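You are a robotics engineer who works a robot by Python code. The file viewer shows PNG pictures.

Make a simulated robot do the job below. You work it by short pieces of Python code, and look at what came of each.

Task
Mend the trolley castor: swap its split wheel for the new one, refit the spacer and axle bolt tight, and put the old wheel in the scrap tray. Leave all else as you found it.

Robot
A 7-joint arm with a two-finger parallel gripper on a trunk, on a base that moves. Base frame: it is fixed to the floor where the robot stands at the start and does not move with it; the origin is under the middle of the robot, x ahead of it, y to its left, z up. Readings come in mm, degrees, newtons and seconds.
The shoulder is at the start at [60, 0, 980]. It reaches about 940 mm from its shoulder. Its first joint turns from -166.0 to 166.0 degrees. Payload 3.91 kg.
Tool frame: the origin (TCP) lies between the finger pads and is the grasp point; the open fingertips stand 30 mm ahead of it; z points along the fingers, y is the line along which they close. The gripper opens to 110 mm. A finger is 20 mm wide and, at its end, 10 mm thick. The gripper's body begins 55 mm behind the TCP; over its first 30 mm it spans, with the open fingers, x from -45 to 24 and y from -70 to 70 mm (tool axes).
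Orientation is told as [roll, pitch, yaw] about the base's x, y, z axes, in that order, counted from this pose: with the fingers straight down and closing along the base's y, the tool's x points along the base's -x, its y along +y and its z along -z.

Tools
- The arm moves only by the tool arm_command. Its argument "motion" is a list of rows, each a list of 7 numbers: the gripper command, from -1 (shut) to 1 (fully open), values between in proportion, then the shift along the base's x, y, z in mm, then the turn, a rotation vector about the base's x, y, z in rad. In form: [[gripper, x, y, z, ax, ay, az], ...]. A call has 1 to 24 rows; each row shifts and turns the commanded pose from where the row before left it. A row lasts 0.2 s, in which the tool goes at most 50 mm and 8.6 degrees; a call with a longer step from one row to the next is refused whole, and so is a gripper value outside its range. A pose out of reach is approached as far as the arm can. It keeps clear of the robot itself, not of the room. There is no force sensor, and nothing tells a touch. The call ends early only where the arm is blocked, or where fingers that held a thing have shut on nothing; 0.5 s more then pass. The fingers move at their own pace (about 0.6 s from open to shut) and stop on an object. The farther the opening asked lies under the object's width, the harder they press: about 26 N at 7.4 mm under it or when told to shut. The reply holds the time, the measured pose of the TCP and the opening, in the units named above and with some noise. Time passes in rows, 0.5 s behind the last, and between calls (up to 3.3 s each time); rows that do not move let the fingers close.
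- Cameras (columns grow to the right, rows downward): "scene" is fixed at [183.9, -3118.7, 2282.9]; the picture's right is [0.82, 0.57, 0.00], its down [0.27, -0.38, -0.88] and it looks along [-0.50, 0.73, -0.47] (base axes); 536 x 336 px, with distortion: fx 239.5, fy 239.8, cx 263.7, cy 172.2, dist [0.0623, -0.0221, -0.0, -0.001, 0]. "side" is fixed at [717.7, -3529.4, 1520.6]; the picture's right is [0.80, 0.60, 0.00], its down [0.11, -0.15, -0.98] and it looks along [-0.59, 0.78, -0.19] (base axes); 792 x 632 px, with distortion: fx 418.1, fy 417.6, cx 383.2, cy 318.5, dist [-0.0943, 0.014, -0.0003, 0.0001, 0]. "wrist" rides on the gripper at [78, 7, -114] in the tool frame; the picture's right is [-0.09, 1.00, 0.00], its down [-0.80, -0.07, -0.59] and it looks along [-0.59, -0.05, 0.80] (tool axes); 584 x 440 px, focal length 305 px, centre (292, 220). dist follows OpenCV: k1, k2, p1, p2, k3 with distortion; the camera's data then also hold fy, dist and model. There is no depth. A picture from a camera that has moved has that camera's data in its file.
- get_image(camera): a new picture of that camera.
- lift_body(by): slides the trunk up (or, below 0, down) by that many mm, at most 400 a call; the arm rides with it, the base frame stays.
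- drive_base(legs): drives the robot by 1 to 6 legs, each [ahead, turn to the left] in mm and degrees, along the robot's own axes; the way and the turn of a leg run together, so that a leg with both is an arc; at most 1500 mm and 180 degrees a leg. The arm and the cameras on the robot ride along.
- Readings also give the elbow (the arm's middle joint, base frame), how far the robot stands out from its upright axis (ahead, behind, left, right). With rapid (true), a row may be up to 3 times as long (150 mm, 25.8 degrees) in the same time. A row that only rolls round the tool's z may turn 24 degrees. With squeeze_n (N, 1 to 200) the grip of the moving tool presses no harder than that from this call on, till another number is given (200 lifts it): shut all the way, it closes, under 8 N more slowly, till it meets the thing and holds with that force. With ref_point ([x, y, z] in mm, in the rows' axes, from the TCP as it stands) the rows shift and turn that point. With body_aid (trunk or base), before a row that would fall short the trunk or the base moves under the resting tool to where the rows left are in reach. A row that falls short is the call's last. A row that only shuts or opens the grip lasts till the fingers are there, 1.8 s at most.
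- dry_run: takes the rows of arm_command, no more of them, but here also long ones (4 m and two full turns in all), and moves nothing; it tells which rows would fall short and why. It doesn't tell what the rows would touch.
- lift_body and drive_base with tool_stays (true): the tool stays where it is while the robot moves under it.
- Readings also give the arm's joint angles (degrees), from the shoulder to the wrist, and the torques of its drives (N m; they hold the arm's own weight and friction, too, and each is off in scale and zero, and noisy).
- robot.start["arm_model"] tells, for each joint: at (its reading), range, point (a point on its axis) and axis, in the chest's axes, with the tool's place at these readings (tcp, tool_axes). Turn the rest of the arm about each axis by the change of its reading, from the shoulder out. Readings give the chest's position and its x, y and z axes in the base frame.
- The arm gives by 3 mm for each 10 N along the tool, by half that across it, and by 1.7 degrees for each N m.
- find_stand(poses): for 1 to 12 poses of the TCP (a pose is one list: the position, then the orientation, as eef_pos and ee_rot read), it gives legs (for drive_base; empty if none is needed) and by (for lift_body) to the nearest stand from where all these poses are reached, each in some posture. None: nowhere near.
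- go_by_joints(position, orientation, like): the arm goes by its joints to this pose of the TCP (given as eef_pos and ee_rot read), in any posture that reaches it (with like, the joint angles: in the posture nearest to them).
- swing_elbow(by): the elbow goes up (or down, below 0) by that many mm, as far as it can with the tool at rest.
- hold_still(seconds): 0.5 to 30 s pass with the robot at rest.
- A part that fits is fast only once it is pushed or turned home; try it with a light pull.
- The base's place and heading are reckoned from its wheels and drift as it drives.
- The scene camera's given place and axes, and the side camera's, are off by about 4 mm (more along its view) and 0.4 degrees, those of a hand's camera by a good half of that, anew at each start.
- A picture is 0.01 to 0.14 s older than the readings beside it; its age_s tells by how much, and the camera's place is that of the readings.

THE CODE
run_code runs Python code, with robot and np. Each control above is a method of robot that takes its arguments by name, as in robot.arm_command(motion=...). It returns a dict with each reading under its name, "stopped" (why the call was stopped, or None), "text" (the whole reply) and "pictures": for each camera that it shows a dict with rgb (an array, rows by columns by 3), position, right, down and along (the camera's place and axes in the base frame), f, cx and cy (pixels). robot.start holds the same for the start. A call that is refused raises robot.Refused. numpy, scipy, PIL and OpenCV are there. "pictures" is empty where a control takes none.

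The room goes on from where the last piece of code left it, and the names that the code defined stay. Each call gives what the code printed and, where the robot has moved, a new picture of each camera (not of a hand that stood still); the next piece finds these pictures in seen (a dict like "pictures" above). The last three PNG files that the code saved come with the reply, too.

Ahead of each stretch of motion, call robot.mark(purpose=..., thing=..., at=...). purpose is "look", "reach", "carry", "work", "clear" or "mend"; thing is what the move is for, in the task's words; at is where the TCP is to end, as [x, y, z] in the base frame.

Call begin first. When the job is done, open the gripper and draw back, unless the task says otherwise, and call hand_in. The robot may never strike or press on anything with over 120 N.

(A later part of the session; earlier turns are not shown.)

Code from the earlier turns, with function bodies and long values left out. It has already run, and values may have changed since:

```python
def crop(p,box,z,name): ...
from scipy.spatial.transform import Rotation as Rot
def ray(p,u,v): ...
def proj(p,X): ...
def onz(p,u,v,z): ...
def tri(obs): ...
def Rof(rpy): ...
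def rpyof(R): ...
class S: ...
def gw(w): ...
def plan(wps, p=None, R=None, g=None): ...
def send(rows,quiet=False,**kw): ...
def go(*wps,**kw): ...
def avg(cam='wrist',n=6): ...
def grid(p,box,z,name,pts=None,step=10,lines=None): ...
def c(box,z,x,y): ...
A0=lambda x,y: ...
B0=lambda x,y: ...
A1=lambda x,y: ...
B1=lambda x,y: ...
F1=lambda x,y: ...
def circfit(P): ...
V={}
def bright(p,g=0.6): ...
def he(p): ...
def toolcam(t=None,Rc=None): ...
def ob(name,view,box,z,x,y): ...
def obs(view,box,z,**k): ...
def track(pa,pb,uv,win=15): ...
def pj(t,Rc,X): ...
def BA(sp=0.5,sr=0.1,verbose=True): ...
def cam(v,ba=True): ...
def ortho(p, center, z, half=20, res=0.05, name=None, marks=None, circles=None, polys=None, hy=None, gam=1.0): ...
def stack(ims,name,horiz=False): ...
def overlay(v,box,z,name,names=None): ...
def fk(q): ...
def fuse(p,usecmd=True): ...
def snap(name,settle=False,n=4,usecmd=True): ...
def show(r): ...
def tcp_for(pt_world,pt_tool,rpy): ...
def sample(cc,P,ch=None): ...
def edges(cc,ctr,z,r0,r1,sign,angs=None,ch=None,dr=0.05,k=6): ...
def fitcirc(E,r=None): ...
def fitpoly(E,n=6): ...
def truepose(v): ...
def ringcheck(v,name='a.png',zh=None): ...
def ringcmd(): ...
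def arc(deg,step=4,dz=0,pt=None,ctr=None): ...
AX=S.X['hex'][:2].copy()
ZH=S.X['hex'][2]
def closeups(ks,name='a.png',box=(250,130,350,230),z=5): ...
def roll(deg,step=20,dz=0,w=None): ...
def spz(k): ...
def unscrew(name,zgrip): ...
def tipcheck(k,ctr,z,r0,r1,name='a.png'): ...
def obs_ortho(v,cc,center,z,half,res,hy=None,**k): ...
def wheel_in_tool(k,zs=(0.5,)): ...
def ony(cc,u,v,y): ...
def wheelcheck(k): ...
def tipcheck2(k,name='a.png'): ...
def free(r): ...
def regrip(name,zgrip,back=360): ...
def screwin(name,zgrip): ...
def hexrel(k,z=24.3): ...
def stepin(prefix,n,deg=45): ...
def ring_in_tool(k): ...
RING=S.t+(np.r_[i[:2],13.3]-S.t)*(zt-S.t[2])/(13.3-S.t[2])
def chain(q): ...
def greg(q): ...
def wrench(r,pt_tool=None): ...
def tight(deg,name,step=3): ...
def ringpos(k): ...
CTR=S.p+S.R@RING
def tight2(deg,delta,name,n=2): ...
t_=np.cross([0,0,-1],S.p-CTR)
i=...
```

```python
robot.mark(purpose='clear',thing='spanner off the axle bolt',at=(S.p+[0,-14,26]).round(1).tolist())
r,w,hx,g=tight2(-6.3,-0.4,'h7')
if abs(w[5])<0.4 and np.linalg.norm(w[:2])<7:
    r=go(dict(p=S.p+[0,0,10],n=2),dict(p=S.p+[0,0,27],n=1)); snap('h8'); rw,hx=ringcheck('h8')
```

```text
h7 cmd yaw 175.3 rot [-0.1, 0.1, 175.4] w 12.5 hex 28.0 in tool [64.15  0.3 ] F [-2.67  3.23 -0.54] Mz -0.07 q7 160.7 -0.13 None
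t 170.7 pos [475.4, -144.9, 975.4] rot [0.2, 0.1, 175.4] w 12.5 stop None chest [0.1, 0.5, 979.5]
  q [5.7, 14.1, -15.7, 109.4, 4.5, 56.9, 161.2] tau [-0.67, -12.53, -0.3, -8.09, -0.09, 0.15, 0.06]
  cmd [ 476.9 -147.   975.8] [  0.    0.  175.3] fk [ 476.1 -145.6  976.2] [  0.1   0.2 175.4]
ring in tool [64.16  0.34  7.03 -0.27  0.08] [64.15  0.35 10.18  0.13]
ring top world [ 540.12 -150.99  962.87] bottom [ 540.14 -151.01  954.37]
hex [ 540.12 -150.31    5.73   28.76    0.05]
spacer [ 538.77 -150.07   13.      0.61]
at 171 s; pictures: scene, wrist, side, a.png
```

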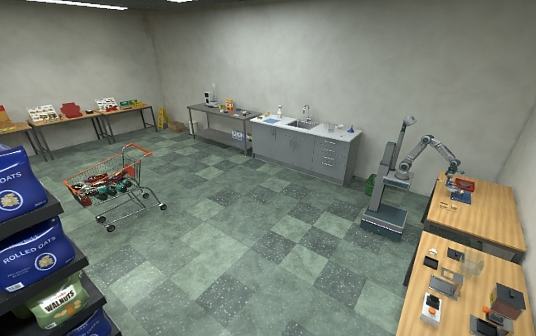

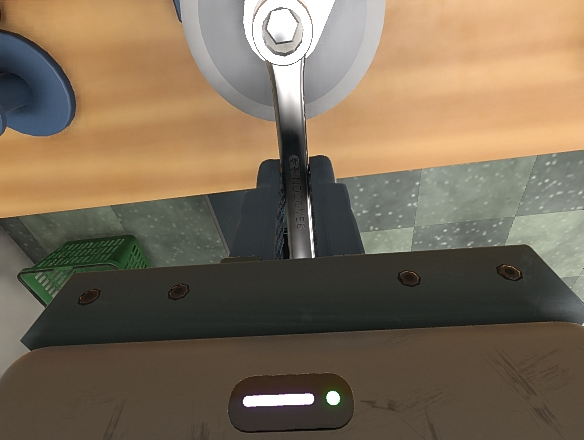

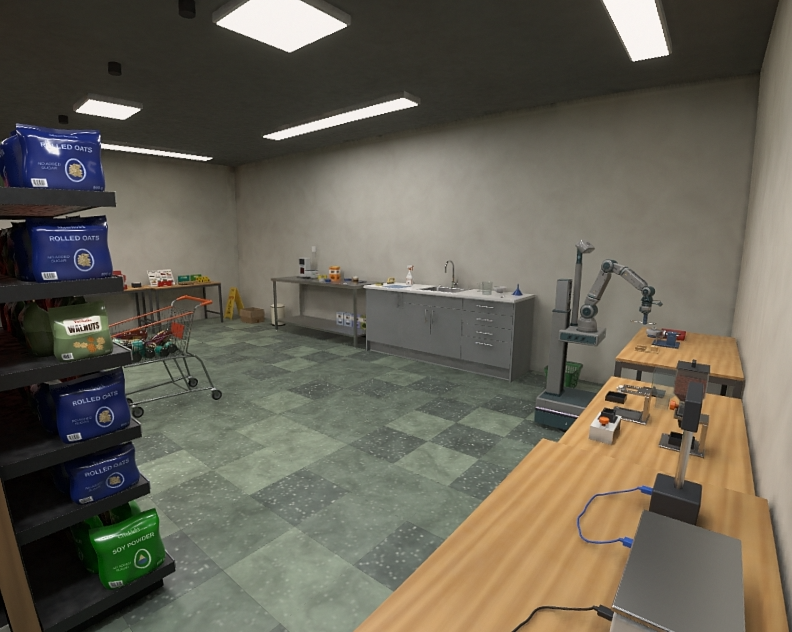

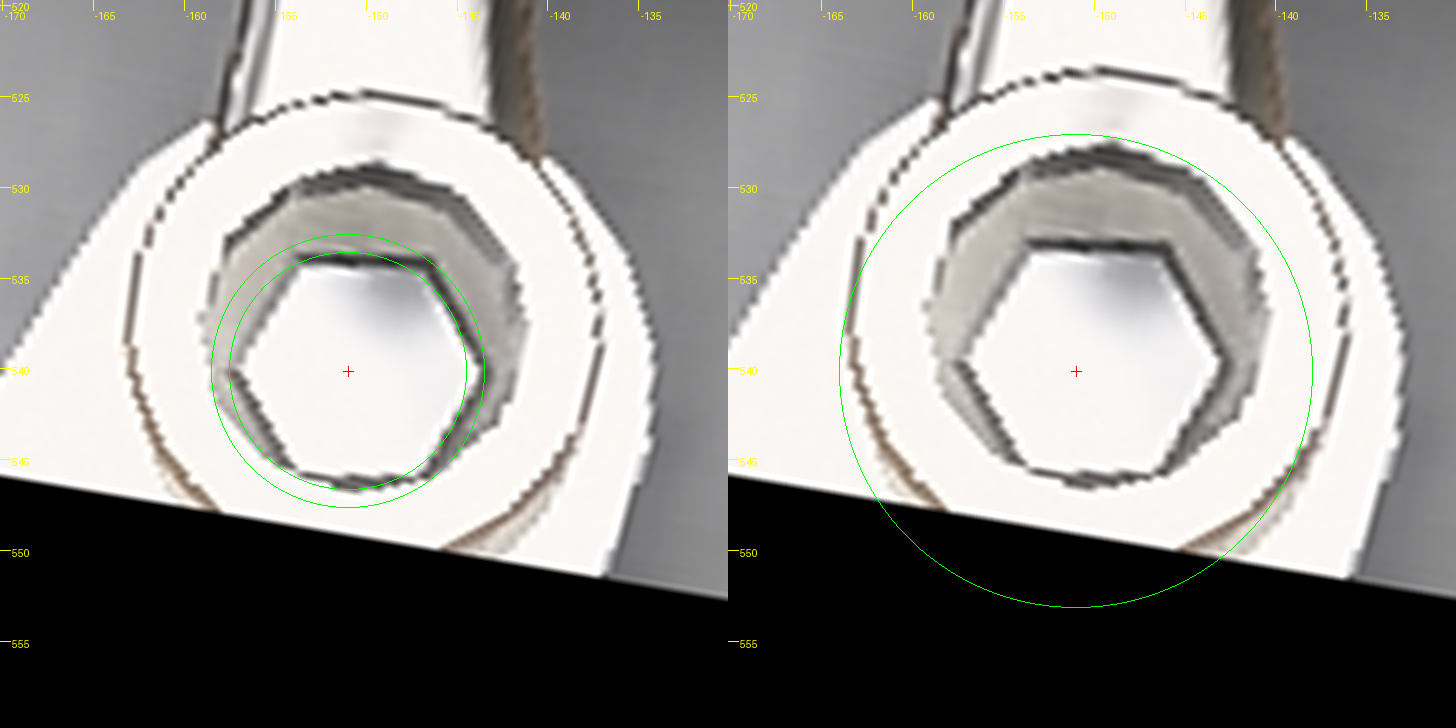

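```python
rows=plan([dict(p=[482,-270,970],rpy=[0,0,-138]),dict(p=[489,-405,902],rpy=[0,0,-95]),dict(p=[489.3,-417.8,876],rpy=[0,0,-93.3],n=1),dict(p=[489.3,-417.8,863.6],n=2)])
print(robot.dry_run(motion=rows)['text'])
robot.mark(purpose='carry',thing='spanner back to its rails',at=[489,-417,863])
r=send(rows); snap('z0')
assert not r['stopped'] and r['grip_width']>11
robot.mark(purpose='clear',thing='spanner',at=[480,-390,1030])
r=go(dict(w=34,n=1),dict(p=S.p+[0,0,45],n=2),dict(p=[480,-390,1030],w=110)); snap('z1')
stack([ortho(cam(k),(490,-430),846,half=30,hy=95,res=0.125) for k in ('w2','z1')],'a.png')
crop(avg('side',10),(615,310,705,365),12,'b.png'); crop(avg('scene',10),(430,168,490,218),16,'c.png')
```

```text
every row is in reach
t 174.0 pos [488.5, -416.8, 862.5] rot [0.2, -0.1, -93.0] w 12.5 stop None chest [-0.0, 0.3, 979.9]
  q [43.0, 42.8, -1.8, 81.3, 1.6, 55.6, 47.9] tau [-1.15, -20.96, 0.21, -8.19, -0.02, 0.08, 0.01]
  cmd [ 489.3 -417.8  863.6] [  0.    0.  -93.3] fk [ 489.  -416.5  863.4] [  0.3  -0.1 -93.1]
t 176.1 pos [479.9, -387.7, 1030.3] rot [0.2, 0.0, -93.0] w 109.8 stop None chest [0.1, 0.3, 979.8]
  q [40.8, 30.1, -3.1, 75.0, 1.7, 74.8, 49.2] tau [-0.15, -18.07, 0.43, -8.81, 0.01, 0.14, 0.0]
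  cmd [ 480. -390. 1030.] [  0.    0.  -93.3] fk [ 479.2 -388.2 1030.4] [  0.2  -0.  -93.1]
at 176 s; pictures: scene, wrist, side, a.png, b.png, c.png
```

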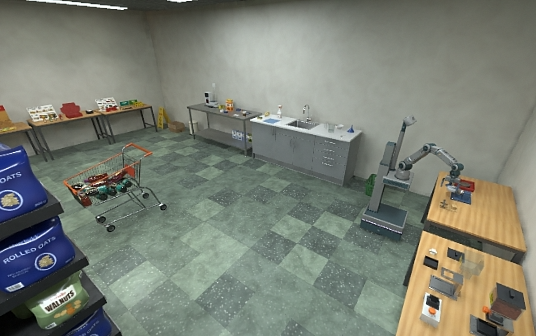

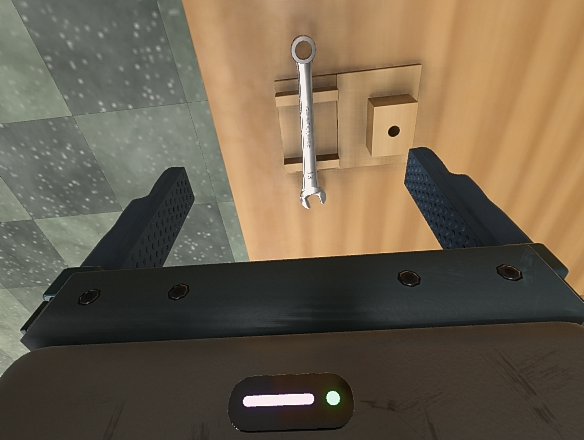

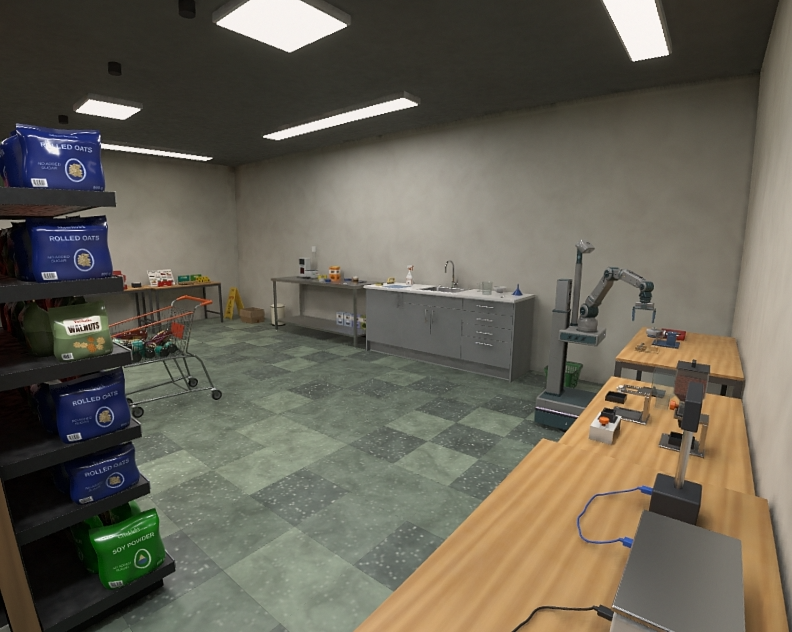

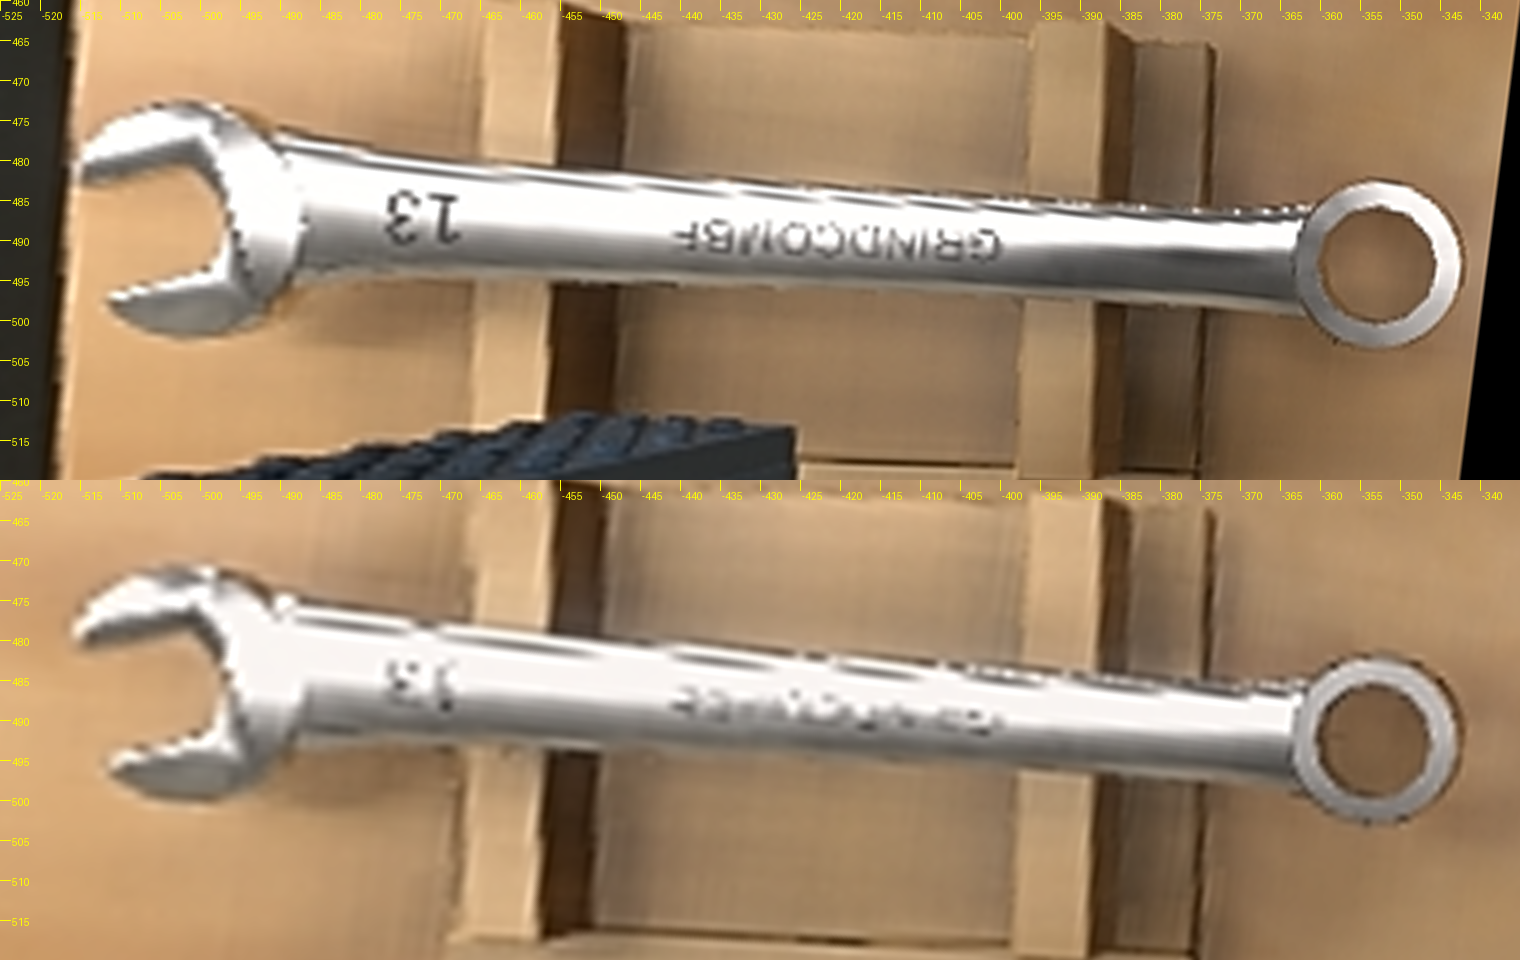

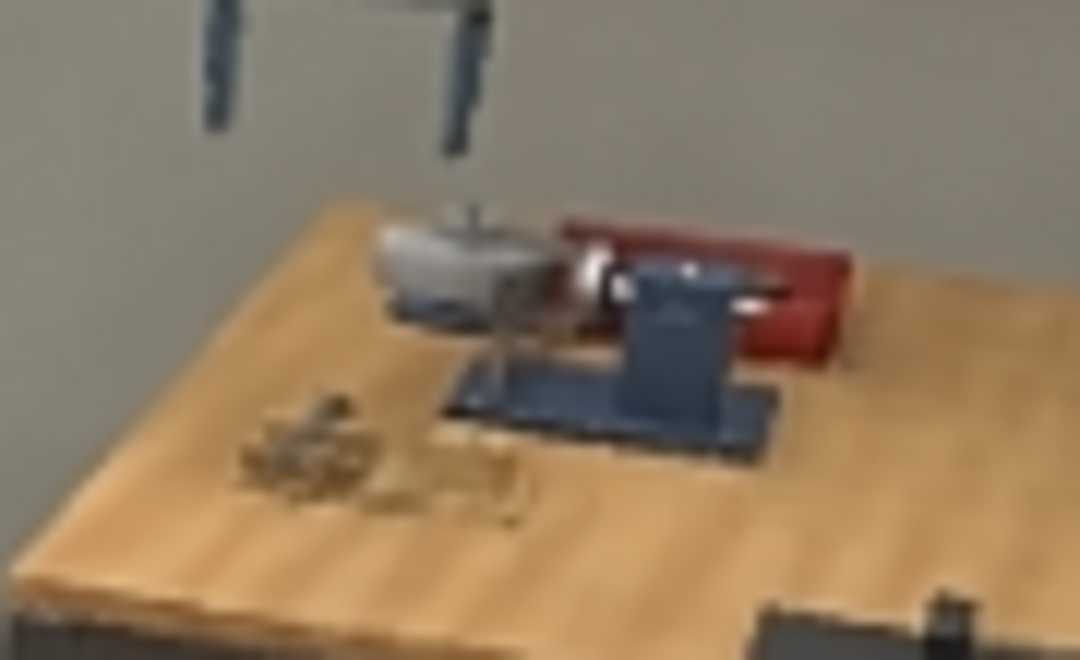

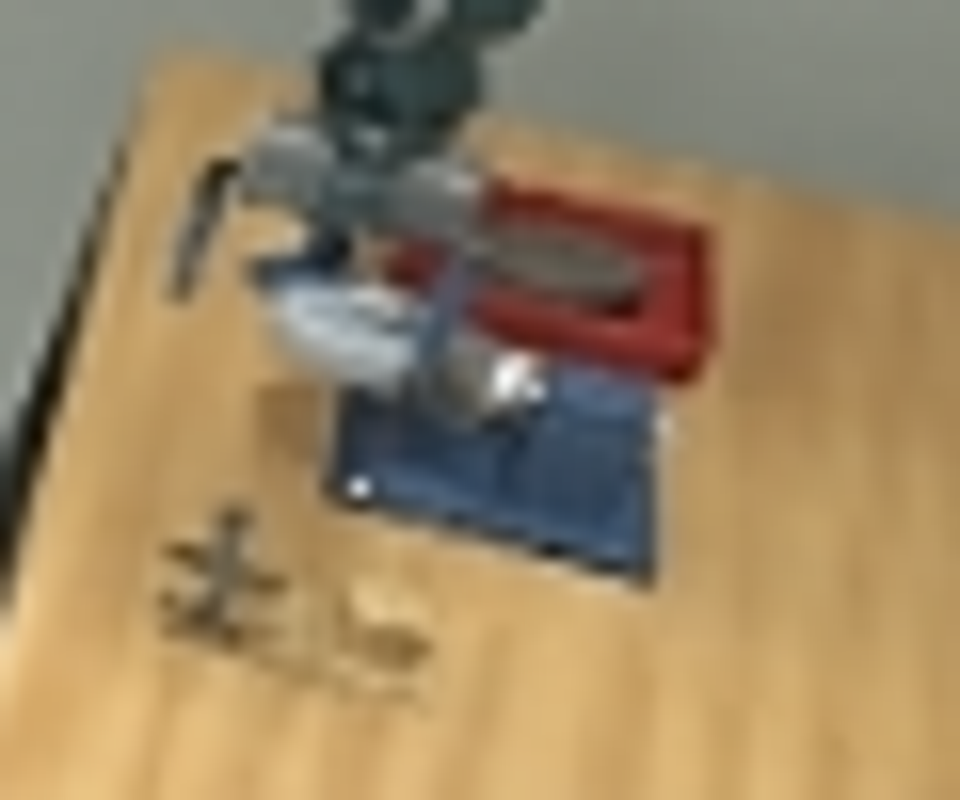

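Request:
hand_in()

```text
Handed in.
```

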